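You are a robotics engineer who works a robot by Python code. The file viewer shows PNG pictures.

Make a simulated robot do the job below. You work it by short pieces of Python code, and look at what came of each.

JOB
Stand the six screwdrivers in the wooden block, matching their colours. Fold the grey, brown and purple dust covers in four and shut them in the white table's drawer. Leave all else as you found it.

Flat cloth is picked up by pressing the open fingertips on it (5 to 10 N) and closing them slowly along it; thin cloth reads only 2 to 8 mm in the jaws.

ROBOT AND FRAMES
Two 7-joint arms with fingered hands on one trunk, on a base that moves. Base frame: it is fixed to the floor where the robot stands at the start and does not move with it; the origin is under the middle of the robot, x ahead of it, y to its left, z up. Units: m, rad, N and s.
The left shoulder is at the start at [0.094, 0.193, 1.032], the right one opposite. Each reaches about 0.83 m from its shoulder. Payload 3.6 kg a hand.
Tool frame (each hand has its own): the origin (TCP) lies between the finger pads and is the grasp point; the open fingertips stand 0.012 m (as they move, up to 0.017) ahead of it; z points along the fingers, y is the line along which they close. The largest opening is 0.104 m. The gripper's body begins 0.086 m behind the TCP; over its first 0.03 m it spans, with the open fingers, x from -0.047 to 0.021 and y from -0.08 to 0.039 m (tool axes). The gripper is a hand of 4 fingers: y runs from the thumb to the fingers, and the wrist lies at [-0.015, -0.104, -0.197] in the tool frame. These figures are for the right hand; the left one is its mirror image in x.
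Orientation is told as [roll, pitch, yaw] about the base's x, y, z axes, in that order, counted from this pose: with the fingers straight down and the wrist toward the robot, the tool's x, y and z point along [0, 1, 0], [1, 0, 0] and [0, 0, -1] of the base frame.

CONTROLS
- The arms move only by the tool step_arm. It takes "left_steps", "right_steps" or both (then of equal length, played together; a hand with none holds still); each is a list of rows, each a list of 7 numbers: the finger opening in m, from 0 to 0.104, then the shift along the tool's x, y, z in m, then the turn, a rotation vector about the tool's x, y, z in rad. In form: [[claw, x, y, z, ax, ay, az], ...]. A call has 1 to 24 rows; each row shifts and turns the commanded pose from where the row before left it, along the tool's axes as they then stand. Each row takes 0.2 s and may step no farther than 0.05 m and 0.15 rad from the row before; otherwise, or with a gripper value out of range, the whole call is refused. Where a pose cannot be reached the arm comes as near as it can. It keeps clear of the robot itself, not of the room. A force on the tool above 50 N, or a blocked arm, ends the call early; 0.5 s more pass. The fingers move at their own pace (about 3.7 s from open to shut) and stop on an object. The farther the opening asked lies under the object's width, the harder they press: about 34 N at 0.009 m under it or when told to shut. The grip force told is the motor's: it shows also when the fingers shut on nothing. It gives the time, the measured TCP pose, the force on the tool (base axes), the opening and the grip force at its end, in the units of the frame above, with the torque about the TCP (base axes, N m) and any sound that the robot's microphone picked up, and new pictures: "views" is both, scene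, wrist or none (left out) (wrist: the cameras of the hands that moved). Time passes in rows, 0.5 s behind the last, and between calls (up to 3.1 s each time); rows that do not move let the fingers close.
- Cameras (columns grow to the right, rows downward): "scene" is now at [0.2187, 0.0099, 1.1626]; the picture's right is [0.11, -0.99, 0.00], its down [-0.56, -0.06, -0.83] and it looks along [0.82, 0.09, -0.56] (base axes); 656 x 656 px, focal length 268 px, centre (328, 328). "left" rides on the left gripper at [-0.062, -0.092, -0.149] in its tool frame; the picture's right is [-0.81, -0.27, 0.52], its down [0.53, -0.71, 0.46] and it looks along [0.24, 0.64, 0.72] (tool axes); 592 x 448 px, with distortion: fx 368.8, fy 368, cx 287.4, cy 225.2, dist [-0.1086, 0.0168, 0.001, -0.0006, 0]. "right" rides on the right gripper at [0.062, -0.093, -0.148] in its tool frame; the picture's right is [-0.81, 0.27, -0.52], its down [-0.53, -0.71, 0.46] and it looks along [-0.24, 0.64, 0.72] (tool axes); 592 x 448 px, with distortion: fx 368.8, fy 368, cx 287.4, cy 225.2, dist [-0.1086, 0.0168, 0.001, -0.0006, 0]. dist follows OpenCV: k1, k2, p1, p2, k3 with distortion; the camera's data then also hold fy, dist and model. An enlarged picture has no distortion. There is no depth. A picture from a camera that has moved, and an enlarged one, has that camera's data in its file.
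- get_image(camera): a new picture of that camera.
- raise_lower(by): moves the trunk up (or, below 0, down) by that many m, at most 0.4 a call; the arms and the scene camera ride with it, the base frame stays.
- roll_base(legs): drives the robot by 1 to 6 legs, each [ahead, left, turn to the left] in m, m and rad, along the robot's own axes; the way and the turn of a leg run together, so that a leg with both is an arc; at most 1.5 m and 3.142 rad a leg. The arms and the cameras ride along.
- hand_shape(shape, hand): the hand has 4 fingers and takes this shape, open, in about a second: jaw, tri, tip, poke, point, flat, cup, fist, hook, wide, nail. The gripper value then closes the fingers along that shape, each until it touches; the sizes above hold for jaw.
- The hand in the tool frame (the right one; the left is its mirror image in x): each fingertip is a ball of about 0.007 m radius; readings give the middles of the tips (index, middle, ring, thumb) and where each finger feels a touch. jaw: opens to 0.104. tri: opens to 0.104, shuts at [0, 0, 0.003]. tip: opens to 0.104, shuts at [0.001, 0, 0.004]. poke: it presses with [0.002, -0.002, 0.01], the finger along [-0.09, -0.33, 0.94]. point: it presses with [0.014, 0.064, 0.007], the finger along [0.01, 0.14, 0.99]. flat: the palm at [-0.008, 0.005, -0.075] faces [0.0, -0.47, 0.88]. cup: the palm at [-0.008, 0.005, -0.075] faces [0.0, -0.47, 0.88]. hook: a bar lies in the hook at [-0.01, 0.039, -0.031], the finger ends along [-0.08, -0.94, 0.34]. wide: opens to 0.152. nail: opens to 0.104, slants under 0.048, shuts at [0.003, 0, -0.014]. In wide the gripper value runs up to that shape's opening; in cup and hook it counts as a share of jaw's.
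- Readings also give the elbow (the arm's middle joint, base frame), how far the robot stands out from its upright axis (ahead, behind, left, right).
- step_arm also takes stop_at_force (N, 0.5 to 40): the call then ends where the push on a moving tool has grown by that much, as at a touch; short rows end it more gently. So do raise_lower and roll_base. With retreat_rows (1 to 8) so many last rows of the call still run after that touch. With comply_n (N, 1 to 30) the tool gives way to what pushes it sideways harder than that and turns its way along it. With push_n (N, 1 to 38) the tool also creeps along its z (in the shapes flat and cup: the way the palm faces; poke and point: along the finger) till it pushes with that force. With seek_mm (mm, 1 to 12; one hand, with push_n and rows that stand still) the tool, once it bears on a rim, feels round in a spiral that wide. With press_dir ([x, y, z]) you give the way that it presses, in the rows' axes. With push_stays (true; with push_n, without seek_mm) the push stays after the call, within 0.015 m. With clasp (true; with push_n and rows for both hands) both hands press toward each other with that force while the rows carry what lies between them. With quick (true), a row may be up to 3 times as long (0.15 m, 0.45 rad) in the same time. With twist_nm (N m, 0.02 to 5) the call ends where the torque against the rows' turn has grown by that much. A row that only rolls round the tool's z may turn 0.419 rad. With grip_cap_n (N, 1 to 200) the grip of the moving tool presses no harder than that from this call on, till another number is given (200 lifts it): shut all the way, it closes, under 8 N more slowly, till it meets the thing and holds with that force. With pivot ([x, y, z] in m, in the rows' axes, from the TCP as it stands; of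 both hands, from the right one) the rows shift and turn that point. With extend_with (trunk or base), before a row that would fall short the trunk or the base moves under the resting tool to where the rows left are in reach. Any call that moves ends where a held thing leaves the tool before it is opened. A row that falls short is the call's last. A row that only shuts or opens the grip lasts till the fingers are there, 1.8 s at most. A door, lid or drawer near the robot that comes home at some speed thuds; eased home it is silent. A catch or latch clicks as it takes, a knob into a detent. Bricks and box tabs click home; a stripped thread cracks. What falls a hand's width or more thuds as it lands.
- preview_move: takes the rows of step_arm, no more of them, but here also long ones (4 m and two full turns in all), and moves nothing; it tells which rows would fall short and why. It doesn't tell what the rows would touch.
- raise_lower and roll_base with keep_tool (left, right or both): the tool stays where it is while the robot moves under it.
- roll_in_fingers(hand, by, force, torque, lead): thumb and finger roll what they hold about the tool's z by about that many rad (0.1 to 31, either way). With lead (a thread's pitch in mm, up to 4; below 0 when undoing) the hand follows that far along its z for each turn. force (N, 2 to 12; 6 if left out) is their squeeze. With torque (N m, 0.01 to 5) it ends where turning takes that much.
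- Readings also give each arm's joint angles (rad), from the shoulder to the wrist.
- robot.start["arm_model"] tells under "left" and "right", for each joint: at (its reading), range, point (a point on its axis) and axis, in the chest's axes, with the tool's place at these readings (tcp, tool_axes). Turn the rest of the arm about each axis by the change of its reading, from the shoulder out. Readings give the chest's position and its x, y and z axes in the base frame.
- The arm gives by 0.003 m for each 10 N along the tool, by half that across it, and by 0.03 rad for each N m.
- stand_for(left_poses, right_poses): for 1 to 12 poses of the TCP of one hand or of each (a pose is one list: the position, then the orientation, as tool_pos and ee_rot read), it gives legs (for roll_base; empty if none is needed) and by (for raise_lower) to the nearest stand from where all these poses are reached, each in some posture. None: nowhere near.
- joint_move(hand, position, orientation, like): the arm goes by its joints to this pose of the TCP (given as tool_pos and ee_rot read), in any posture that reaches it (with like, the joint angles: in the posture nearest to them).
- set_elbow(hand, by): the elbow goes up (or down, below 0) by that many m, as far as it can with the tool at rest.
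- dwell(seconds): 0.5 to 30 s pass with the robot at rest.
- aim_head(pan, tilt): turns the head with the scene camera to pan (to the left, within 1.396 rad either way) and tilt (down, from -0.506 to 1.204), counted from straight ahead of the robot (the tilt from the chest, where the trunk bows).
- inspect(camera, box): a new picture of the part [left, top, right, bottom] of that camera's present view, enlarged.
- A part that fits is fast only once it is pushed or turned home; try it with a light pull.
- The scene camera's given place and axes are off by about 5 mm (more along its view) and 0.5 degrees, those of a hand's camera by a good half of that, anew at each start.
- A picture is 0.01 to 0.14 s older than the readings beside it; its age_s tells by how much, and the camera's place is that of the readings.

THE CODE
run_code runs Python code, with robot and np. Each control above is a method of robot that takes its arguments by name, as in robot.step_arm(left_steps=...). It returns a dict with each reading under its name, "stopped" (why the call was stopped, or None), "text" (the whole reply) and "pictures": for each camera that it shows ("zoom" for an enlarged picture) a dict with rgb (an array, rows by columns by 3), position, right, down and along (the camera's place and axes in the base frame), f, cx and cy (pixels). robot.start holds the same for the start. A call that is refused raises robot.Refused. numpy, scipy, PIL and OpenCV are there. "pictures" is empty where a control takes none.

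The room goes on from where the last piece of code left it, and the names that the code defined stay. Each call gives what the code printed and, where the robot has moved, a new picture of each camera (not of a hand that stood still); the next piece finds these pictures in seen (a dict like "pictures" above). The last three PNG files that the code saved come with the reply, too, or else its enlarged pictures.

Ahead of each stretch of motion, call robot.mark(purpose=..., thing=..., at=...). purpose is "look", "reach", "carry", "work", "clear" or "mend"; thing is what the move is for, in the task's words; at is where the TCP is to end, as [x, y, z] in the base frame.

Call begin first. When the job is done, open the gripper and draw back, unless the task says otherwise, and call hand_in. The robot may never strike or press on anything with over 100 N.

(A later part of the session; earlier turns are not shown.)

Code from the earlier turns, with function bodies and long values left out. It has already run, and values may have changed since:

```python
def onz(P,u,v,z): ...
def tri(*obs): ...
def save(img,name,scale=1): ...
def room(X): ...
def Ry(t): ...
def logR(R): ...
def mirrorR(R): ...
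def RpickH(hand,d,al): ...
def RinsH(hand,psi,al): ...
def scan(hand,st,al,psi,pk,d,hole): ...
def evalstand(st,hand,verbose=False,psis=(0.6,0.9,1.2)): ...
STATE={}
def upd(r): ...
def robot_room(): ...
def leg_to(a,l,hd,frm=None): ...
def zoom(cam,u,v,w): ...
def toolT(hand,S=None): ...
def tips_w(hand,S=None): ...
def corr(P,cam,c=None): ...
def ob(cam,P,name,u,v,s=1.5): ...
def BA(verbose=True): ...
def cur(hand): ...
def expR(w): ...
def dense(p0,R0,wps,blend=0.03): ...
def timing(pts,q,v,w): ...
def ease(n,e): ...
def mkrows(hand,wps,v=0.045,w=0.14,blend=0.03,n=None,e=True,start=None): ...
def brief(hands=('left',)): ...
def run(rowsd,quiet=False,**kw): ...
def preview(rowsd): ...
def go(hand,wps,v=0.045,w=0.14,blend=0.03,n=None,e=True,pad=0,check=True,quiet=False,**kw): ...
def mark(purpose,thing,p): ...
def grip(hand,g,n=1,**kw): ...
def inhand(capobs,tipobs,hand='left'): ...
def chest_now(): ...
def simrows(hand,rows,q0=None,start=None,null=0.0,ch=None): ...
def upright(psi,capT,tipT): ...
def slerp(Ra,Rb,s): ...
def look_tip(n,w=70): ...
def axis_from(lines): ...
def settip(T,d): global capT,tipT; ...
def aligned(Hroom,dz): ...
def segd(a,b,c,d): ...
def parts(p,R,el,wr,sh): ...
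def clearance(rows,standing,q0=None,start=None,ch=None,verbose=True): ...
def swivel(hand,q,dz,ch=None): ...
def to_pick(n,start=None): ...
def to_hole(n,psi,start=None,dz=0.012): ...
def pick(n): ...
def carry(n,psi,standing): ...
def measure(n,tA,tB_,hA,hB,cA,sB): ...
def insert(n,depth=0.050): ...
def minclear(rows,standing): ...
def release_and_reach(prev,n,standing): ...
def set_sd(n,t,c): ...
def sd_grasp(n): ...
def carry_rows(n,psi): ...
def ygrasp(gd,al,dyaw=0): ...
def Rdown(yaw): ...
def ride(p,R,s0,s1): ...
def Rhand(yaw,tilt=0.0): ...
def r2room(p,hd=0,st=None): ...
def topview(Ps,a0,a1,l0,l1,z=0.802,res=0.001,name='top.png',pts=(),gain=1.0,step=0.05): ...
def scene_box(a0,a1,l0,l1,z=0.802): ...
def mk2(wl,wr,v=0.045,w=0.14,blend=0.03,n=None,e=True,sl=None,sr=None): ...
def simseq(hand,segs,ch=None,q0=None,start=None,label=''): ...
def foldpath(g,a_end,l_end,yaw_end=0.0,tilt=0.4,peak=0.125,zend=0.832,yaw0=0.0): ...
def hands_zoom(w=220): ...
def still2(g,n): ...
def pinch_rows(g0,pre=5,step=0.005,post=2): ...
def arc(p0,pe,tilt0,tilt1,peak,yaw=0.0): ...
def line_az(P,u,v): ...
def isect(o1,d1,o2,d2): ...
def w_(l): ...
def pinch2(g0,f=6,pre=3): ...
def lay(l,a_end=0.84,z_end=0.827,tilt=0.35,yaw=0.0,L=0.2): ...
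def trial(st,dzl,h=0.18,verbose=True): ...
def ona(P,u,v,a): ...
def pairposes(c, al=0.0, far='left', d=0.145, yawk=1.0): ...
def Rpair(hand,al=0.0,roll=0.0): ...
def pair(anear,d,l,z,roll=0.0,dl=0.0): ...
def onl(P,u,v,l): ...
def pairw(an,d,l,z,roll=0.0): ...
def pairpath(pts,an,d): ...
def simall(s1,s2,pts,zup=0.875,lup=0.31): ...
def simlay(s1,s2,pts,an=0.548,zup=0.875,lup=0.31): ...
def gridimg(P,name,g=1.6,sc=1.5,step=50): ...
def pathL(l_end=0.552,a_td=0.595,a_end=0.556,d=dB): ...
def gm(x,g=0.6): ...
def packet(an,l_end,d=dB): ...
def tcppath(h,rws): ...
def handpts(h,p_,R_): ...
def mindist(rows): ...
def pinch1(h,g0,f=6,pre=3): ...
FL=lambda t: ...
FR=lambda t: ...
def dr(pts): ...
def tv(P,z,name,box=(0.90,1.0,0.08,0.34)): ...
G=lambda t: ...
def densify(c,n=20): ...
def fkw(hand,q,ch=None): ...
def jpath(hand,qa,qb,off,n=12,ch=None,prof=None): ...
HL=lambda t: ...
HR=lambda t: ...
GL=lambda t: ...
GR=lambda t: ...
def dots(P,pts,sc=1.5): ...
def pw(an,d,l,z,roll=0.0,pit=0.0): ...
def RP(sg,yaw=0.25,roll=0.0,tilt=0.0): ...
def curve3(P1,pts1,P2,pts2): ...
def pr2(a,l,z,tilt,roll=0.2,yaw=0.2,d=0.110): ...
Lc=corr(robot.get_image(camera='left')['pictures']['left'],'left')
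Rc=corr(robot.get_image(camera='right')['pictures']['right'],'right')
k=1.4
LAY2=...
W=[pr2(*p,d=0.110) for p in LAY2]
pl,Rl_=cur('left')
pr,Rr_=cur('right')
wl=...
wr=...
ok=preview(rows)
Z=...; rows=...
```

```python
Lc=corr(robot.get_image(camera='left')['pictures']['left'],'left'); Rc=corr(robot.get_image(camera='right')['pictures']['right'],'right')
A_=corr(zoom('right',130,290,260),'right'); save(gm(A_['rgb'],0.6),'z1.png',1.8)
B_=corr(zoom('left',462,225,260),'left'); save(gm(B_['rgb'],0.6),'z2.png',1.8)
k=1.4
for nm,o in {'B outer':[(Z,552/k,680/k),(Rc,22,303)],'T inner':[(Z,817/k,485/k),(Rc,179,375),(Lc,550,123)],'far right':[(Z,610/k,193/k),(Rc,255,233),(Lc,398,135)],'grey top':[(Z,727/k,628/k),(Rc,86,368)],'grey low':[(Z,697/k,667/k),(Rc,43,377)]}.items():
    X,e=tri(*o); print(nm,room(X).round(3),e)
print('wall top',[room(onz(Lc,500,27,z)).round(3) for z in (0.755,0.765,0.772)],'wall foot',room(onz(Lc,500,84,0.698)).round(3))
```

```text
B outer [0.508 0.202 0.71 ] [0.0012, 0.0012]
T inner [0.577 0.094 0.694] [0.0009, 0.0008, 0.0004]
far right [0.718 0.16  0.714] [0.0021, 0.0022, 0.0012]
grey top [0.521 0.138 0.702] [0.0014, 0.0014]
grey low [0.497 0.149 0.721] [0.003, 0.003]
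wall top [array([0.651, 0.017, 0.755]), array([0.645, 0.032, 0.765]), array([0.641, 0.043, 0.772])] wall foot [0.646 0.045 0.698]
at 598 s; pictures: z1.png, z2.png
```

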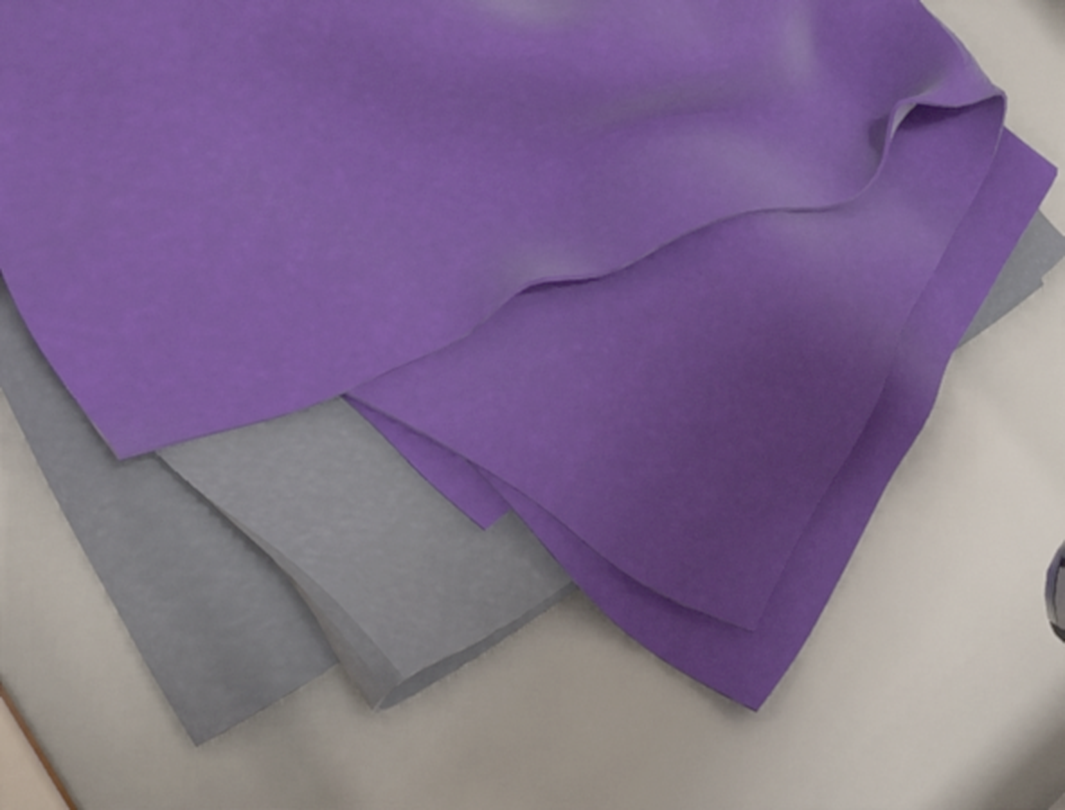

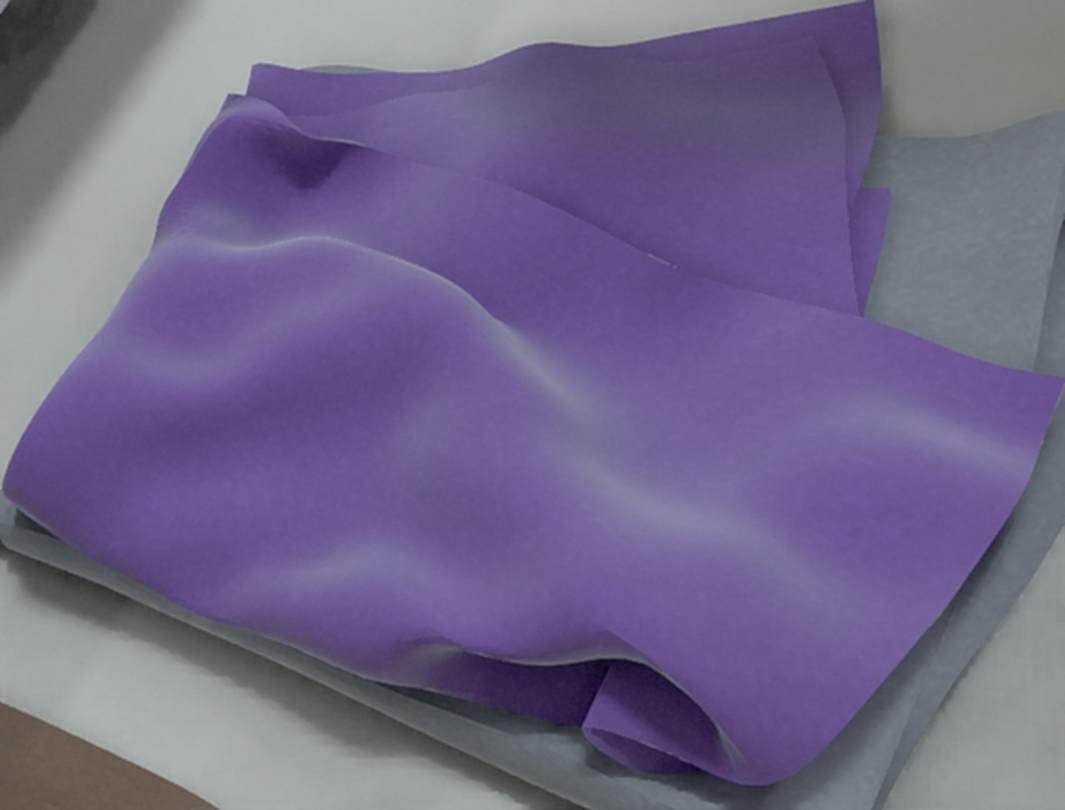

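```python
Rf=Rhand(0.3,0.0); P1=np.array([0.593,0.113,0.7115])
w1=[(np.array([0.592,0.108,0.79]),Rf,0.0),(P1+[0,0,0.02],Rf),(P1,Rf)]
Rb=Ry(-0.15)@Rhand(1.3)
q,st=simseq('right',[w1,[(P1+[-0.032,0.014,-0.003],Rf)],[(np.array([0.565,0.135,0.77]),Rhand(0.5)),(np.array([0.535,0.21,0.77]),Rb),(np.array([0.523,0.222,0.72]),Rb)],[(np.array([0.533,0.155,0.72]),Rb)]])
mark('mend','purple dust cover',P1+[-0.032,0.014,-0.003])
r=go('right',w1,v=0.028,blend=0.015,quiet=True)
p_,R_=cur('right'); d=R_.T@np.array([-0.032,0.015,0])/4
rw=[[0.0,0,0,0,0,0,0]]*2+[[0.0]+d.tolist()+[0,0,0]]*4
r=run({'right':rw},push_n=2)
S,Z=scene_box(0.47,0.76,0.08,0.38,0.73); save(gm(Z['rgb'],0.7),'z1.png',1.4)
B_=corr(zoom('left',462,225,260),'left'); save(gm(B_['rgb'],0.6),'z2.png',1.6)
```

```text
right [0.59 0.11 0.71] [ 1.22  0.41 -1.41  1.38  0.42 -0.78  0.81] m 0.79 e 0.000 elb [ 0.3  -0.12  1.01] l[-0.19 -0.12] zmin 1.01 wr [0.5  0.07 0.91]
 right [0.56 0.13 0.71] [ 1.16  0.43 -1.41  1.5   0.32 -0.84  0.89] m 0.84 e 0.000 elb [ 0.29 -0.13  1.  ] l[-0.13 -0.13] zmin 1.00 wr [0.47 0.08 0.91]
 right [0.52 0.22 0.72] [ 1.45  0.32 -1.81  1.42  1.06 -0.43 -0.21] m 0.72 e 0.000 elb [ 0.35 -0.1   1.05] l[-0.15 -0.10] zmin 1.01 wr [0.48 0.12 0.91]
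 right [0.53 0.16 0.72] [ 1.53  0.45 -1.9   1.44  1.36 -0.33 -0.48] m 0.67 e 0.000 elb [ 0.34 -0.14  1.07] l[-0.14 -0.12] zmin 1.06 wr [0.49 0.05 0.91]
right p [0.5619 0.1285 0.7061] rpy [ 0.007 -0.003  0.304] F [0.8 0.1 0.2] w 0.0 gf 34.1 q [1.15, 0.429, -1.4, 1.485, 0.323, -0.831, 0.883] elb [ 0.29 -0.13  0.99]
at 603 s; pictures: scene, right, z1.png, z2.png
```

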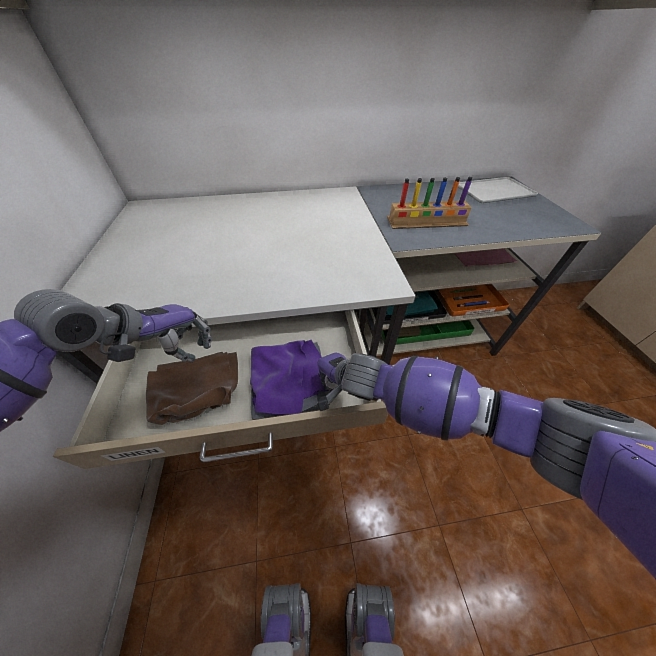

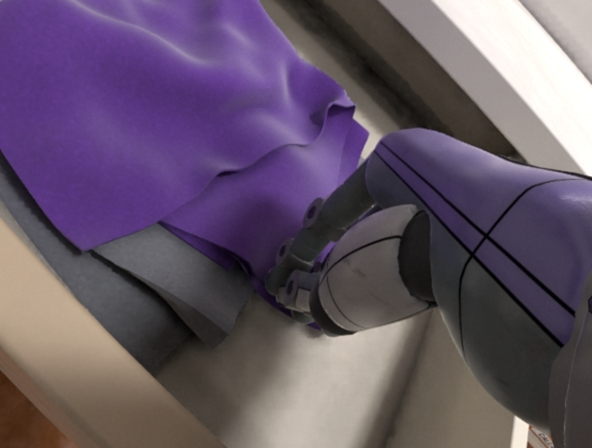

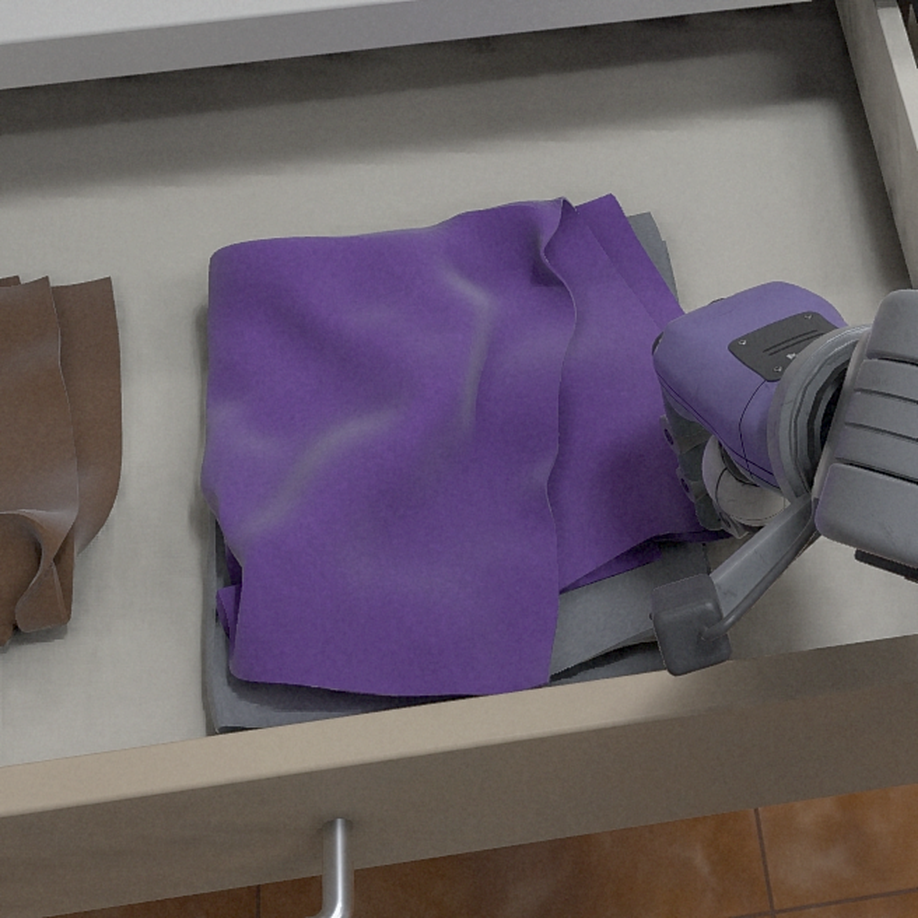

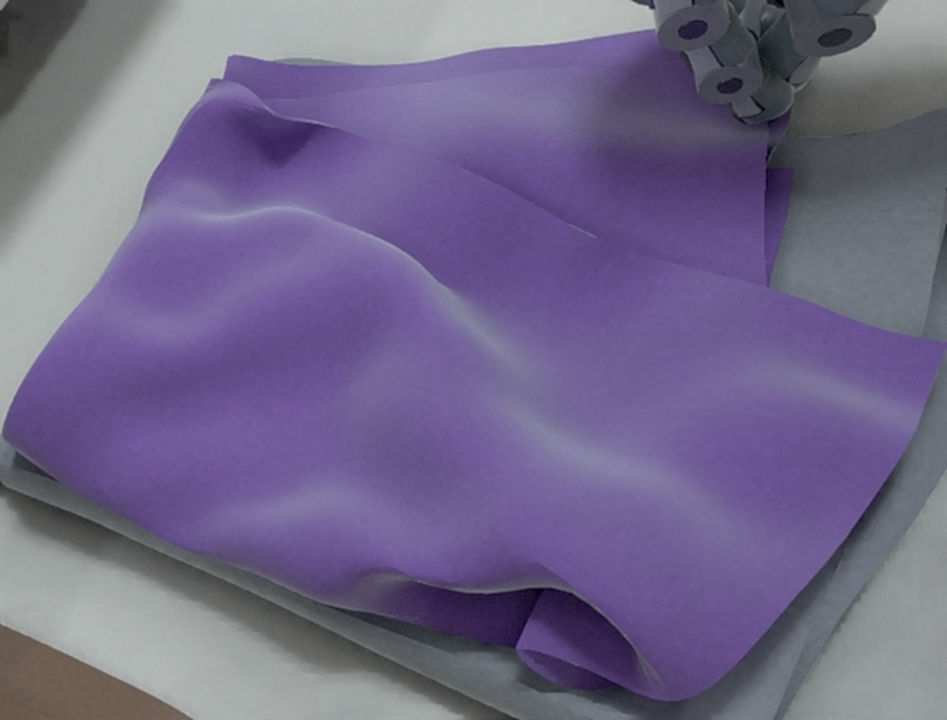

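```python
A_=corr(zoom('right',280,285,170),'right'); B_=corr(zoom('left',535,145,114),'left')
save(np.hstack([gm(A_['rgb'],0.55)[:446],gm(B_['rgb'],0.55)[:446]]),'z1.png',1.4)
print(STATE.get('right_touch'),[k for k in STATE if 'tip' in k or 'finger' in k]); print(room(STATE['right_wrist_force']))
```

```text
[None, None, [-0.0303, -0.0043, 0.0046], None] ['left_fingertips', 'right_fingertips']
[0.818  0.1045 0.2   ]
at 605 s; pictures: z1.png
```

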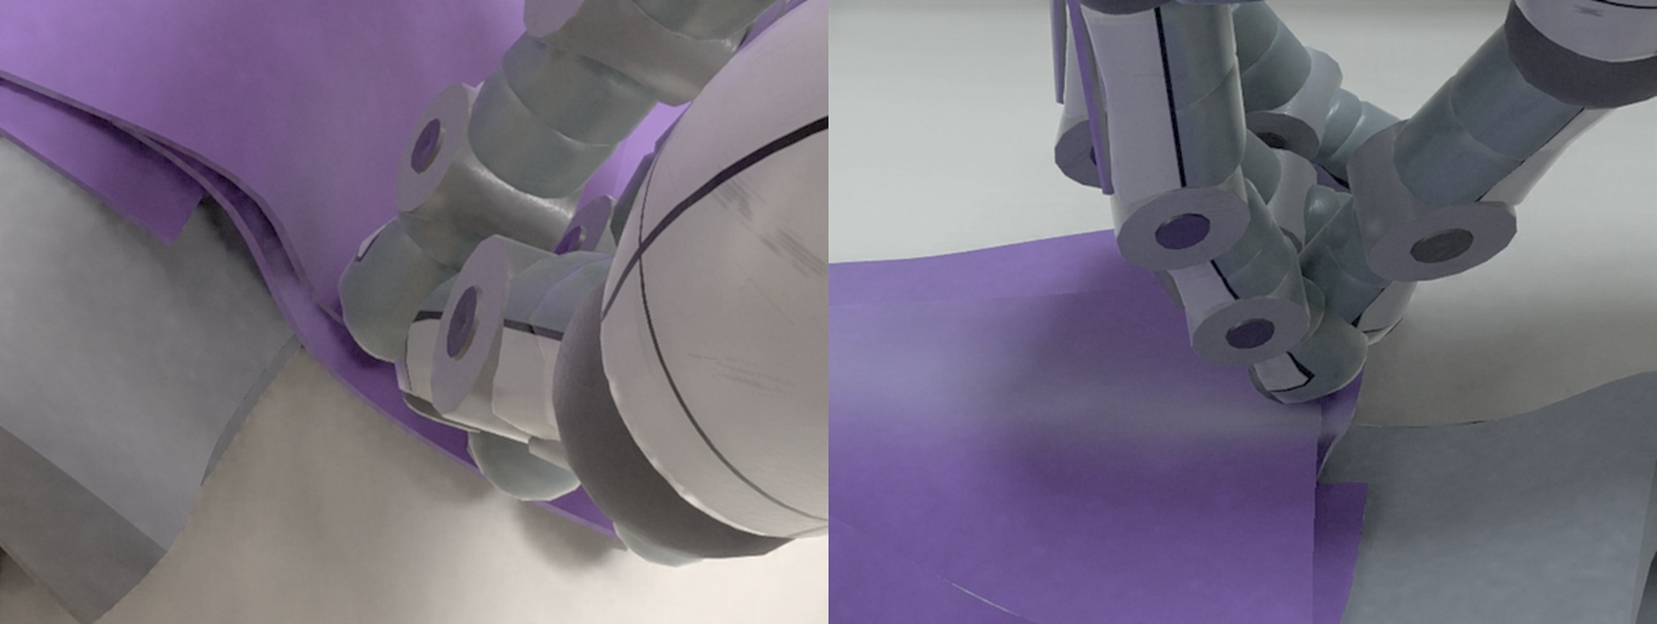

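```python
w1=[(np.array([0.563,0.124,0.718]),Rf,0.0),(np.array([0.586,0.117,0.718]),Rf),(np.array([0.588,0.117,0.7055]),Rf)]
r=go('right',w1,v=0.014,blend=0.006,quiet=True)
p_,R_=cur('right'); d=R_.T@np.array([-0.026,0.011,0])/4
rw=[[0.0,0,0,0,0,0,0]]*3+[[0.0]+d.tolist()+[0,0,0]]*4
r=run({'right':rw},push_n=3.5); print(STATE.get('right_touch'))
p_,R_=cur('right')
w2=[(p_+[0.0,0,0.04],R_,0.0),(np.array([0.55,0.165,0.785]),Ry(-0.1)@Rhand(0.8)),(np.array([0.527,0.218,0.775]),Rb)]
simseq('right',[w2]); r=go('right',w2,v=0.025,blend=0.015)
S,Z=scene_box(0.47,0.76,0.08,0.38,0.73); save(gm(Z['rgb'],0.7),'z1.png',1.4)
B_=corr(zoom('left',462,225,260),'left'); save(gm(B_['rgb'],0.6),'z2.png',1.6)
```

```text
right p [0.5635 0.1282 0.7041] rpy [-0.002 -0.003  0.297] F [ 1.7 -0.4  3.3] w 0.0 gf 33.7 q [1.134, 0.419, -1.377, 1.475, 0.307, -0.84, 0.871] elb [ 0.29 -0.12  0.99]
[None, None, [-0.0303, -0.0043, 0.0046], None]
 right [0.53 0.22 0.78] [ 1.54  0.38 -1.77  1.58  1.07 -0.54 -0.14] m 0.78 e 0.000 elb [ 0.36 -0.12  1.07] l[-0.15 -0.12] zmin 1.00 wr [0.48 0.11 0.97]
right p [0.5254 0.2186 0.7731] rpy [-0.143 -0.038  1.299] F [0.4 0.4 0. ] w 0.0004 gf 3.2 q [1.532, 0.38, -1.763, 1.581, 1.054, -0.541, -0.134] elb [ 0.35 -0.12  1.07]
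at 614 s; pictures: scene, right, z1.png, z2.png
```

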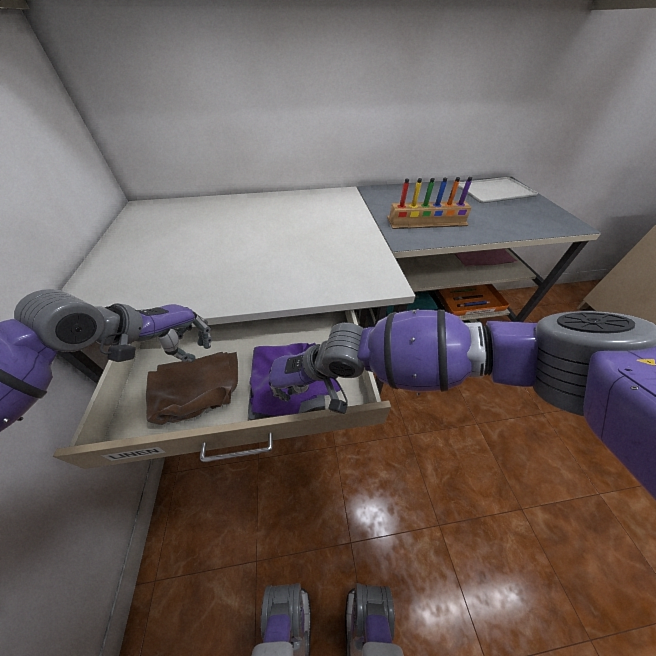

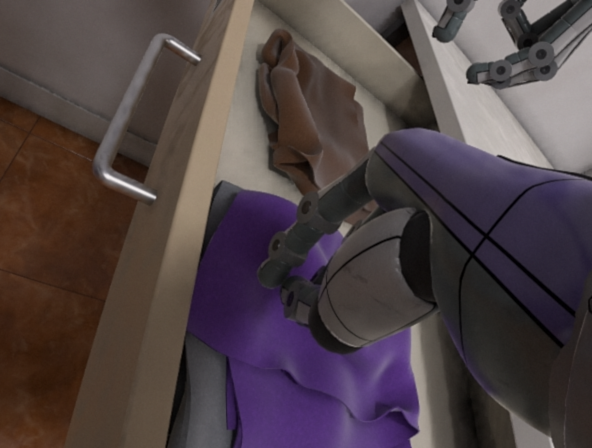

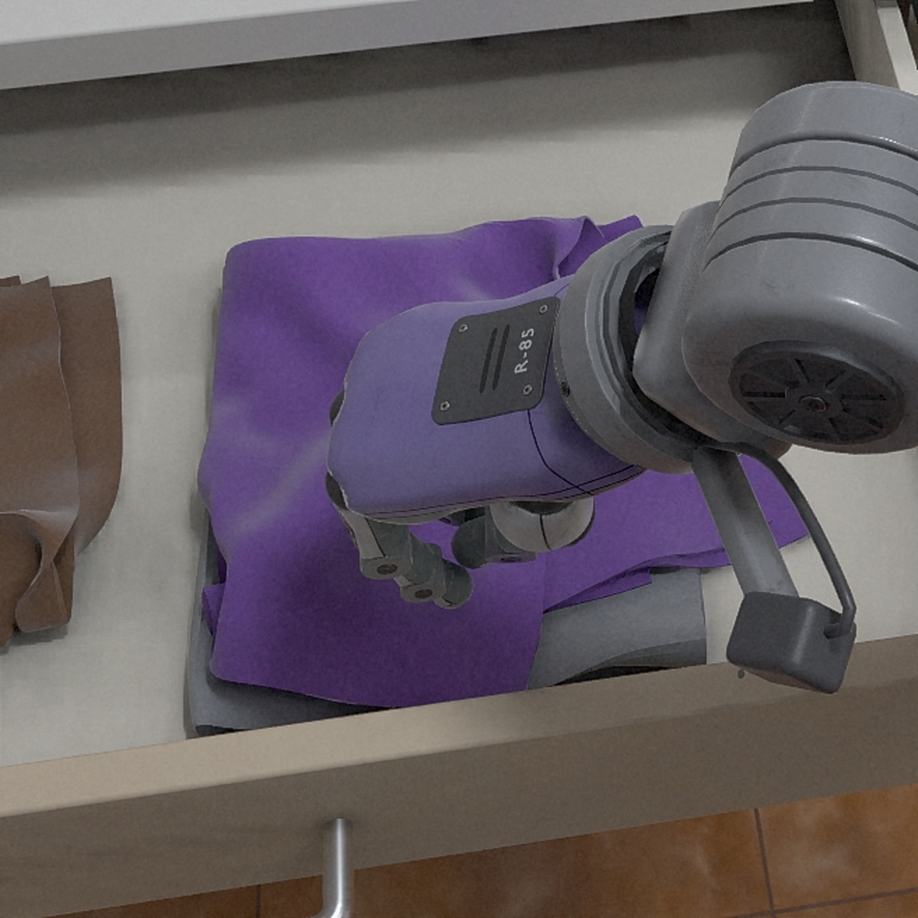

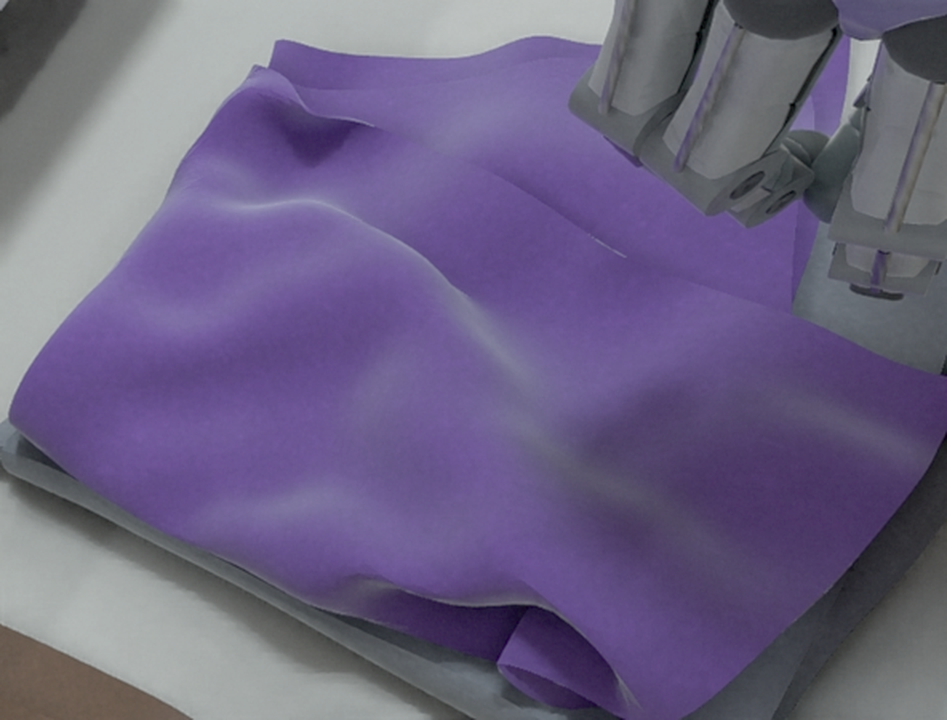

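```python
print(STATE['right_fingertips'],STATE['right_touch'],STATE['right_grip_force'],STATE['right_grip_width'])
r=robot.get_image(camera='right'); Rc=corr(r['pictures']['right'],'right'); print({k:r[k] for k in r if k.startswith('right_') and ('grip' in k or 'tips' in k or 'touch' in k)})
Lc=corr(robot.get_image(camera='left')['pictures']['left'],'left')
topview([S,Z],0.46,0.78,0.04,0.40,z=0.712,res=0.0004,name='top.png',gain=1.7,step=0.02)
A_=corr(zoom('right',260,320,300),'right'); save(gm(A_['rgb'],0.55),'z1.png',1.6)
save(gm(Lc['rgb'][80:400,300:592],0.6),'z2.png',3)
k=1.4
X,e=tri((Z,527/k,690/k),(Rc,186,332)); print('B corner',room(X).round(3),e)
X,e=tri((Z,651/k,583/k),(Rc,227,430)); print('T corner',room(X).round(3),e)
print('T inner',room(onz(Z,808/k,537/k,0.694)).round(3))
```

```text
[[0.0124, 0.0092, 0.0038], [-0.0117, -0.0013, 0.003], [-0.0261, 0.0041, 0.0], [-0.001, 0.0025, -0.0029]] [None, None, [-0.0303, -0.0043, 0.0046], None] 3.2 0.0004
{}
B corner [0.504 0.211 0.708] [0.001, 0.001]
T corner [0.544 0.163 0.698] [0.0007, 0.0007]
T inner [0.556 0.101 0.694]
at 614 s; pictures: top.png, z1.png, z2.png
```

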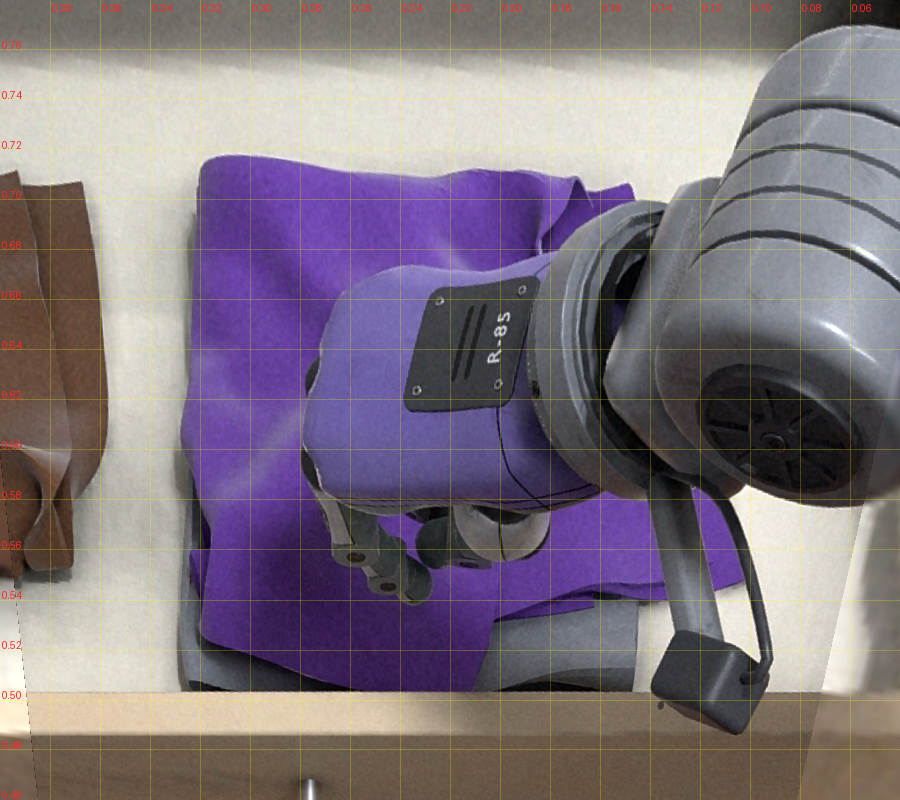

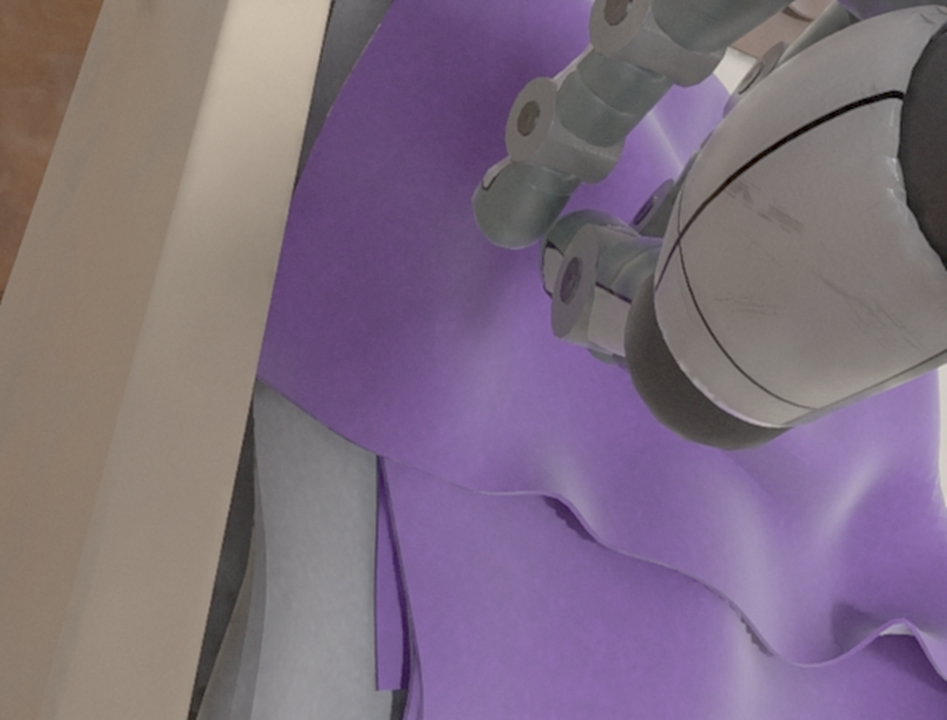

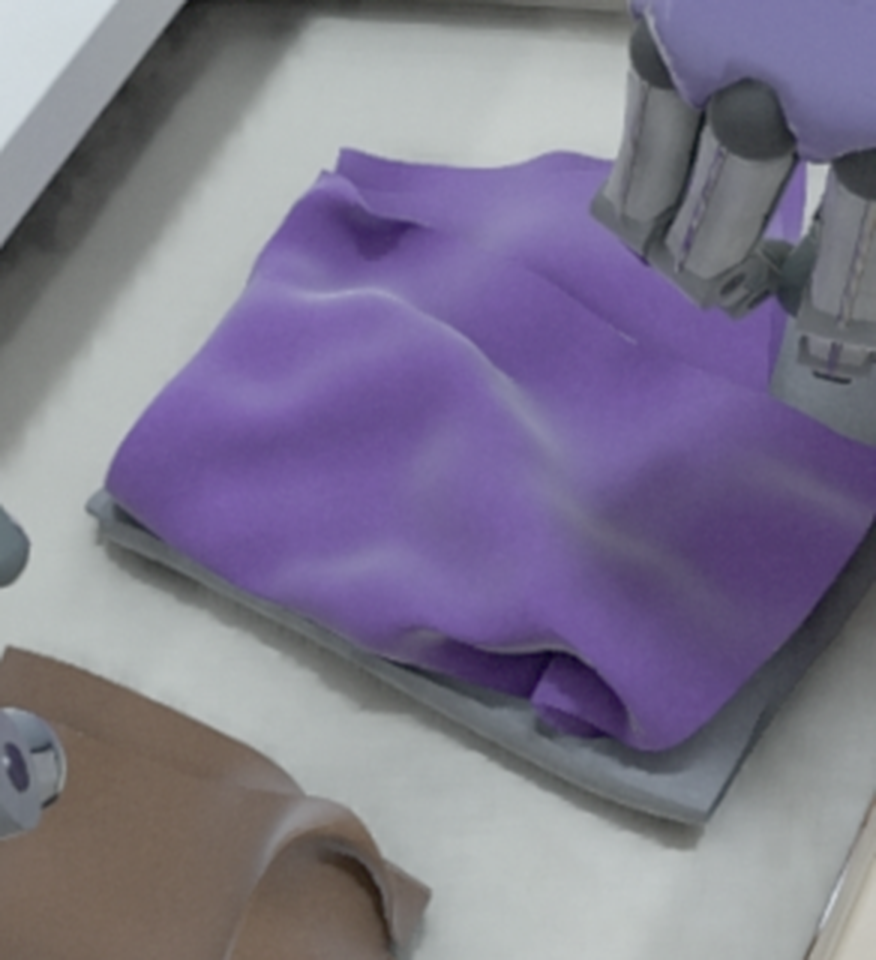

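```python
mark('mend','purple dust cover',[0.522,0.24,0.709])
Rb=Ry(-0.15)@Rhand(1.4)
r=go('right',[(np.array([0.522,0.24,0.74]),Rb,0.026),(np.array([0.522,0.24,0.716]),Rb)],v=0.014,blend=0.01)
r=go('right',[(np.array([0.522,0.24,0.705]),Rb,0.026)],n=10,e=False,stop_at_force=1.0)
print(STATE['right_fingertips'],STATE['right_touch'])
A_=corr(zoom('right',280,300,230),'right'); B_=corr(zoom('left',510,230,164),'left')
save(np.hstack([gm(A_['rgb'],0.55)[:446],gm(B_['rgb'],0.55)[:446]]),'z1.png',1.4)
```

```text
right p [0.5217 0.2397 0.7154] rpy [-0.15  -0.026  1.405] F [ 0.4 -0.   0.2] w 0.0261 gf 0.0 q [1.466, 0.25, -1.834, 1.349, 1.243, -0.429, -0.429] elb [ 0.36 -0.08  1.05]
  stopped: stopped in row 10 (right hand): the force on the tool changed by as much as was asked; the commanded pose now lies on the row's line, as far along as the tool got {'stopped in row 10 (right hand)': "the force on the tool changed by as much as was asked; the commanded pose now lies on the row's line, as far along as the tool got"}
right p [0.5221 0.2398 0.7076] rpy [-0.152 -0.026  1.407] F [0.4 0.4 0.7] w 0.0257 gf 0.1 q [1.452, 0.239, -1.836, 1.318, 1.264, -0.417, -0.463] elb [ 0.36 -0.08  1.04]
[[0.006, 0.02, 0.0043], [-0.0116, 0.019, 0.0042], [-0.0269, 0.0203, 0.0005], [-0.0001, -0.0215, 0.0031]] [None, None, [-0.0303, -0.0043, 0.0046], None]
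at 618 s; pictures: scene, right, z1.png
```

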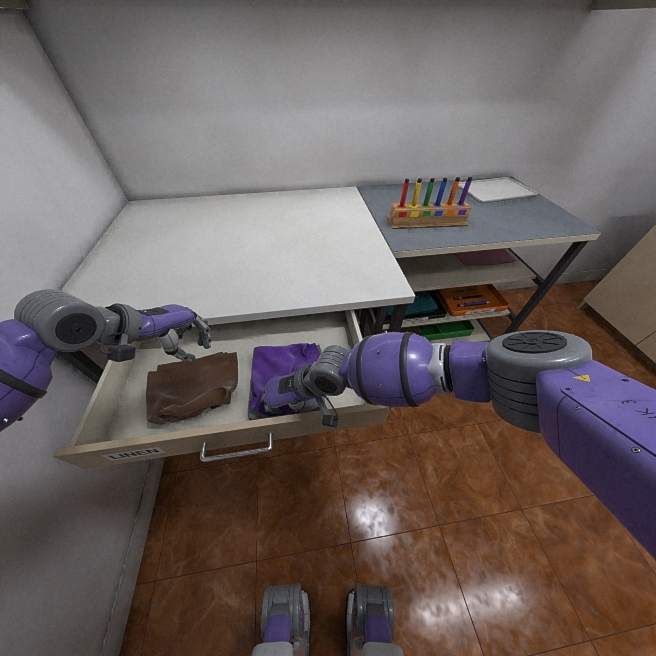

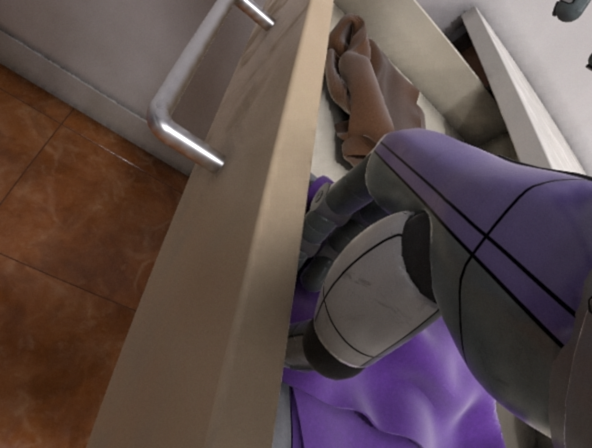

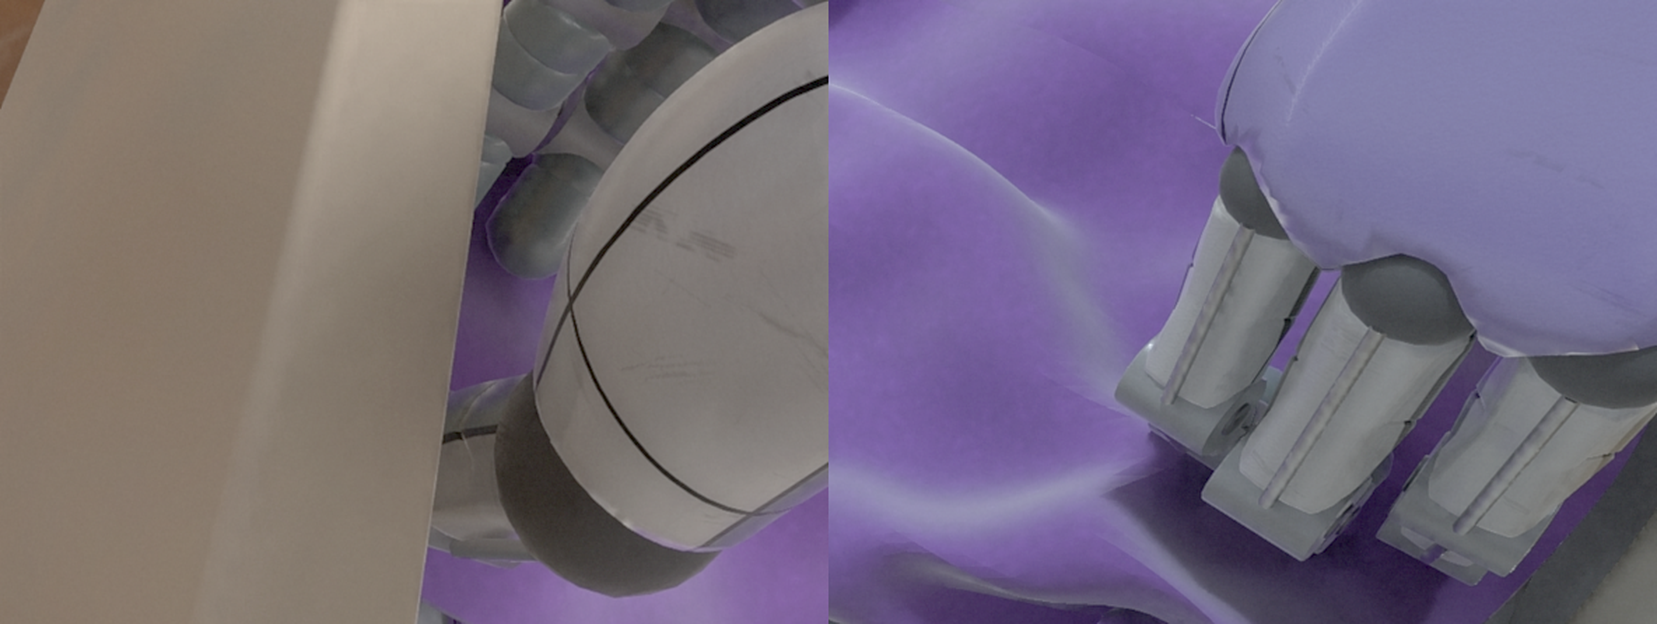

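```python
r=grip('right',0.0,1,grip_cap_n=15)
r=go('right',[(np.array([0.526,0.228,0.73]),Rb,0.0)],v=0.012)
Lc=corr(robot.get_image(camera='left')['pictures']['left'],'left')
B_=corr(zoom('left',490,240,204),'left'); C_=corr(zoom('scene',285,395,90),'scene')
save(gm(B_['rgb'],0.55),'z1.png',1.5); save(gm(C_['rgb'],0.55),'z2.png',1.2)
```

```text
right p [0.5222 0.2403 0.7087] rpy [-0.152 -0.028  1.407] F [-0.2  1.1  2.9] w 0.0 gf 14.8 q [1.452, 0.239, -1.836, 1.319, 1.262, -0.417, -0.459] elb [ 0.36 -0.08  1.05]
right p [0.5264 0.2273 0.7286] rpy [-0.143 -0.017  1.396] F [ 0.   0.5 -0.4] w 0.0 gf 14.8 q [1.492, 0.286, -1.82, 1.388, 1.267, -0.461, -0.435] elb [ 0.36 -0.09  1.06]
at 621 s; pictures: scene, right, z1.png, z2.png
```

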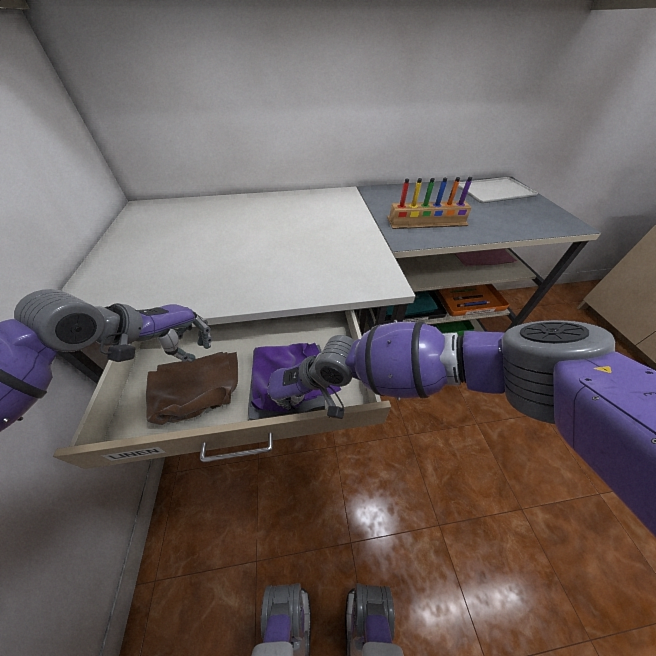

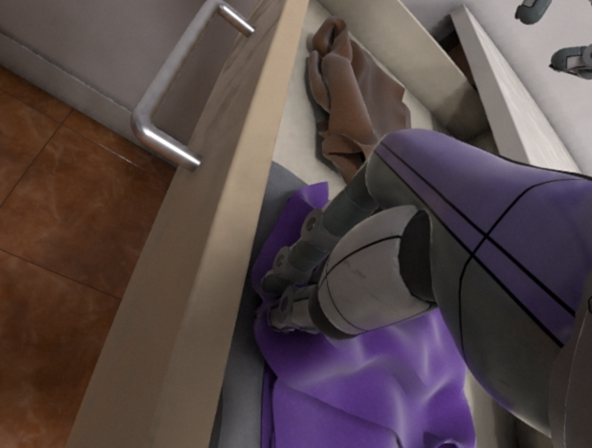

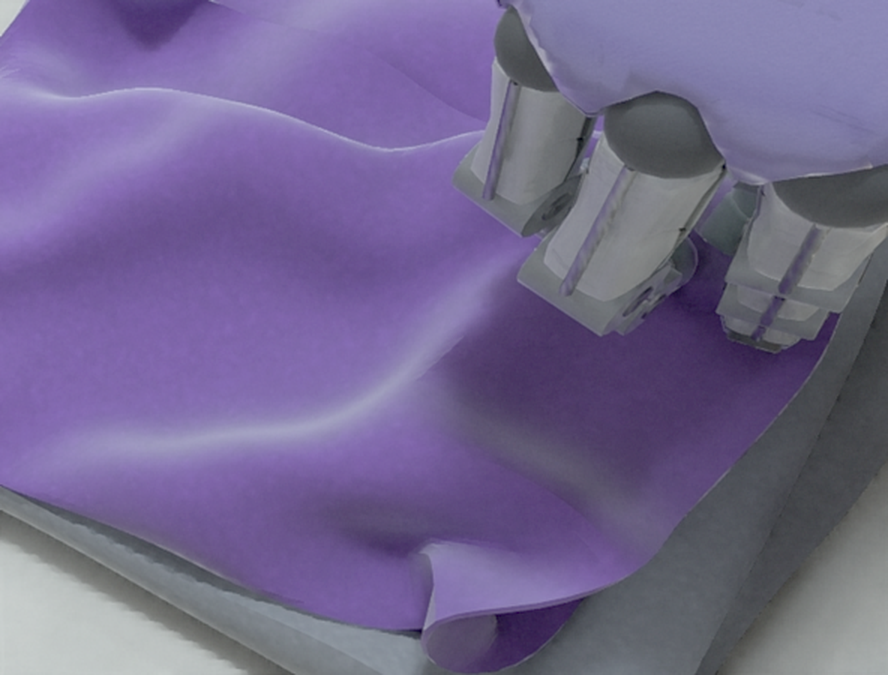

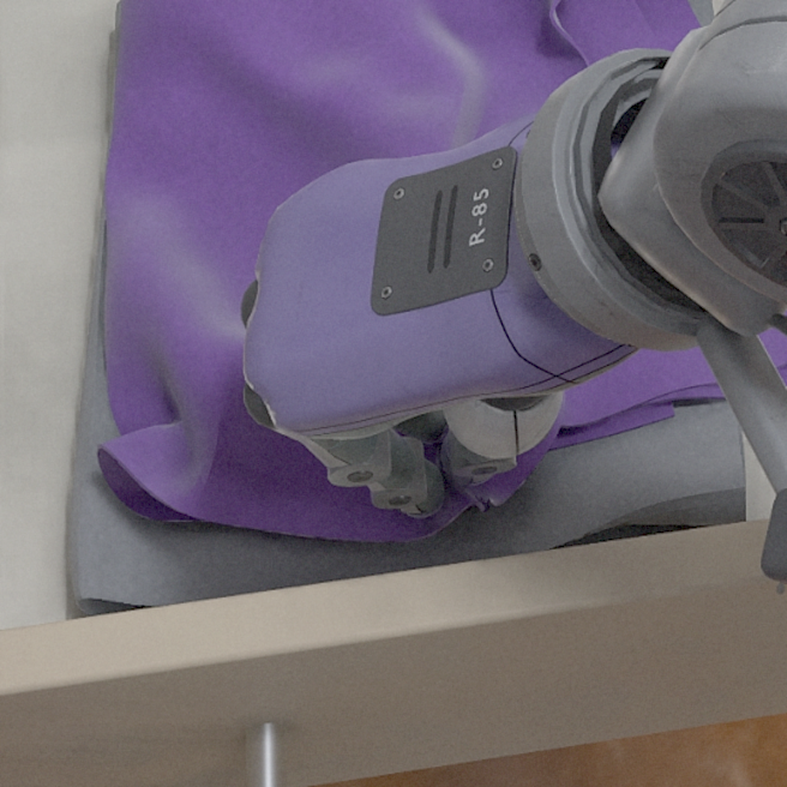

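```python
mark('mend','purple dust cover',[0.538,0.17,0.714])
r=go('right',[(np.array([0.534,0.195,0.728]),Rb,0.0),(np.array([0.538,0.172,0.718]),Rb)],v=0.012,blend=0.01)
B_=corr(zoom('left',465,215,254),'left'); C_=corr(zoom('scene',290,380,110),'scene')
save(gm(B_['rgb'],0.55),'z1.png',1.5); save(gm(C_['rgb'],0.55),'z2.png',1.3)
```

```text
right p [0.5377 0.1728 0.7176] rpy [-0.147 -0.028  1.405] F [0.5 0.6 0.5] w 0.0 gf 14.7 q [1.466, 0.394, -1.784, 1.354, 1.508, -0.445, -0.766] elb [ 0.34 -0.12  1.06]
at 623 s; pictures: scene, right, z1.png, z2.png
```

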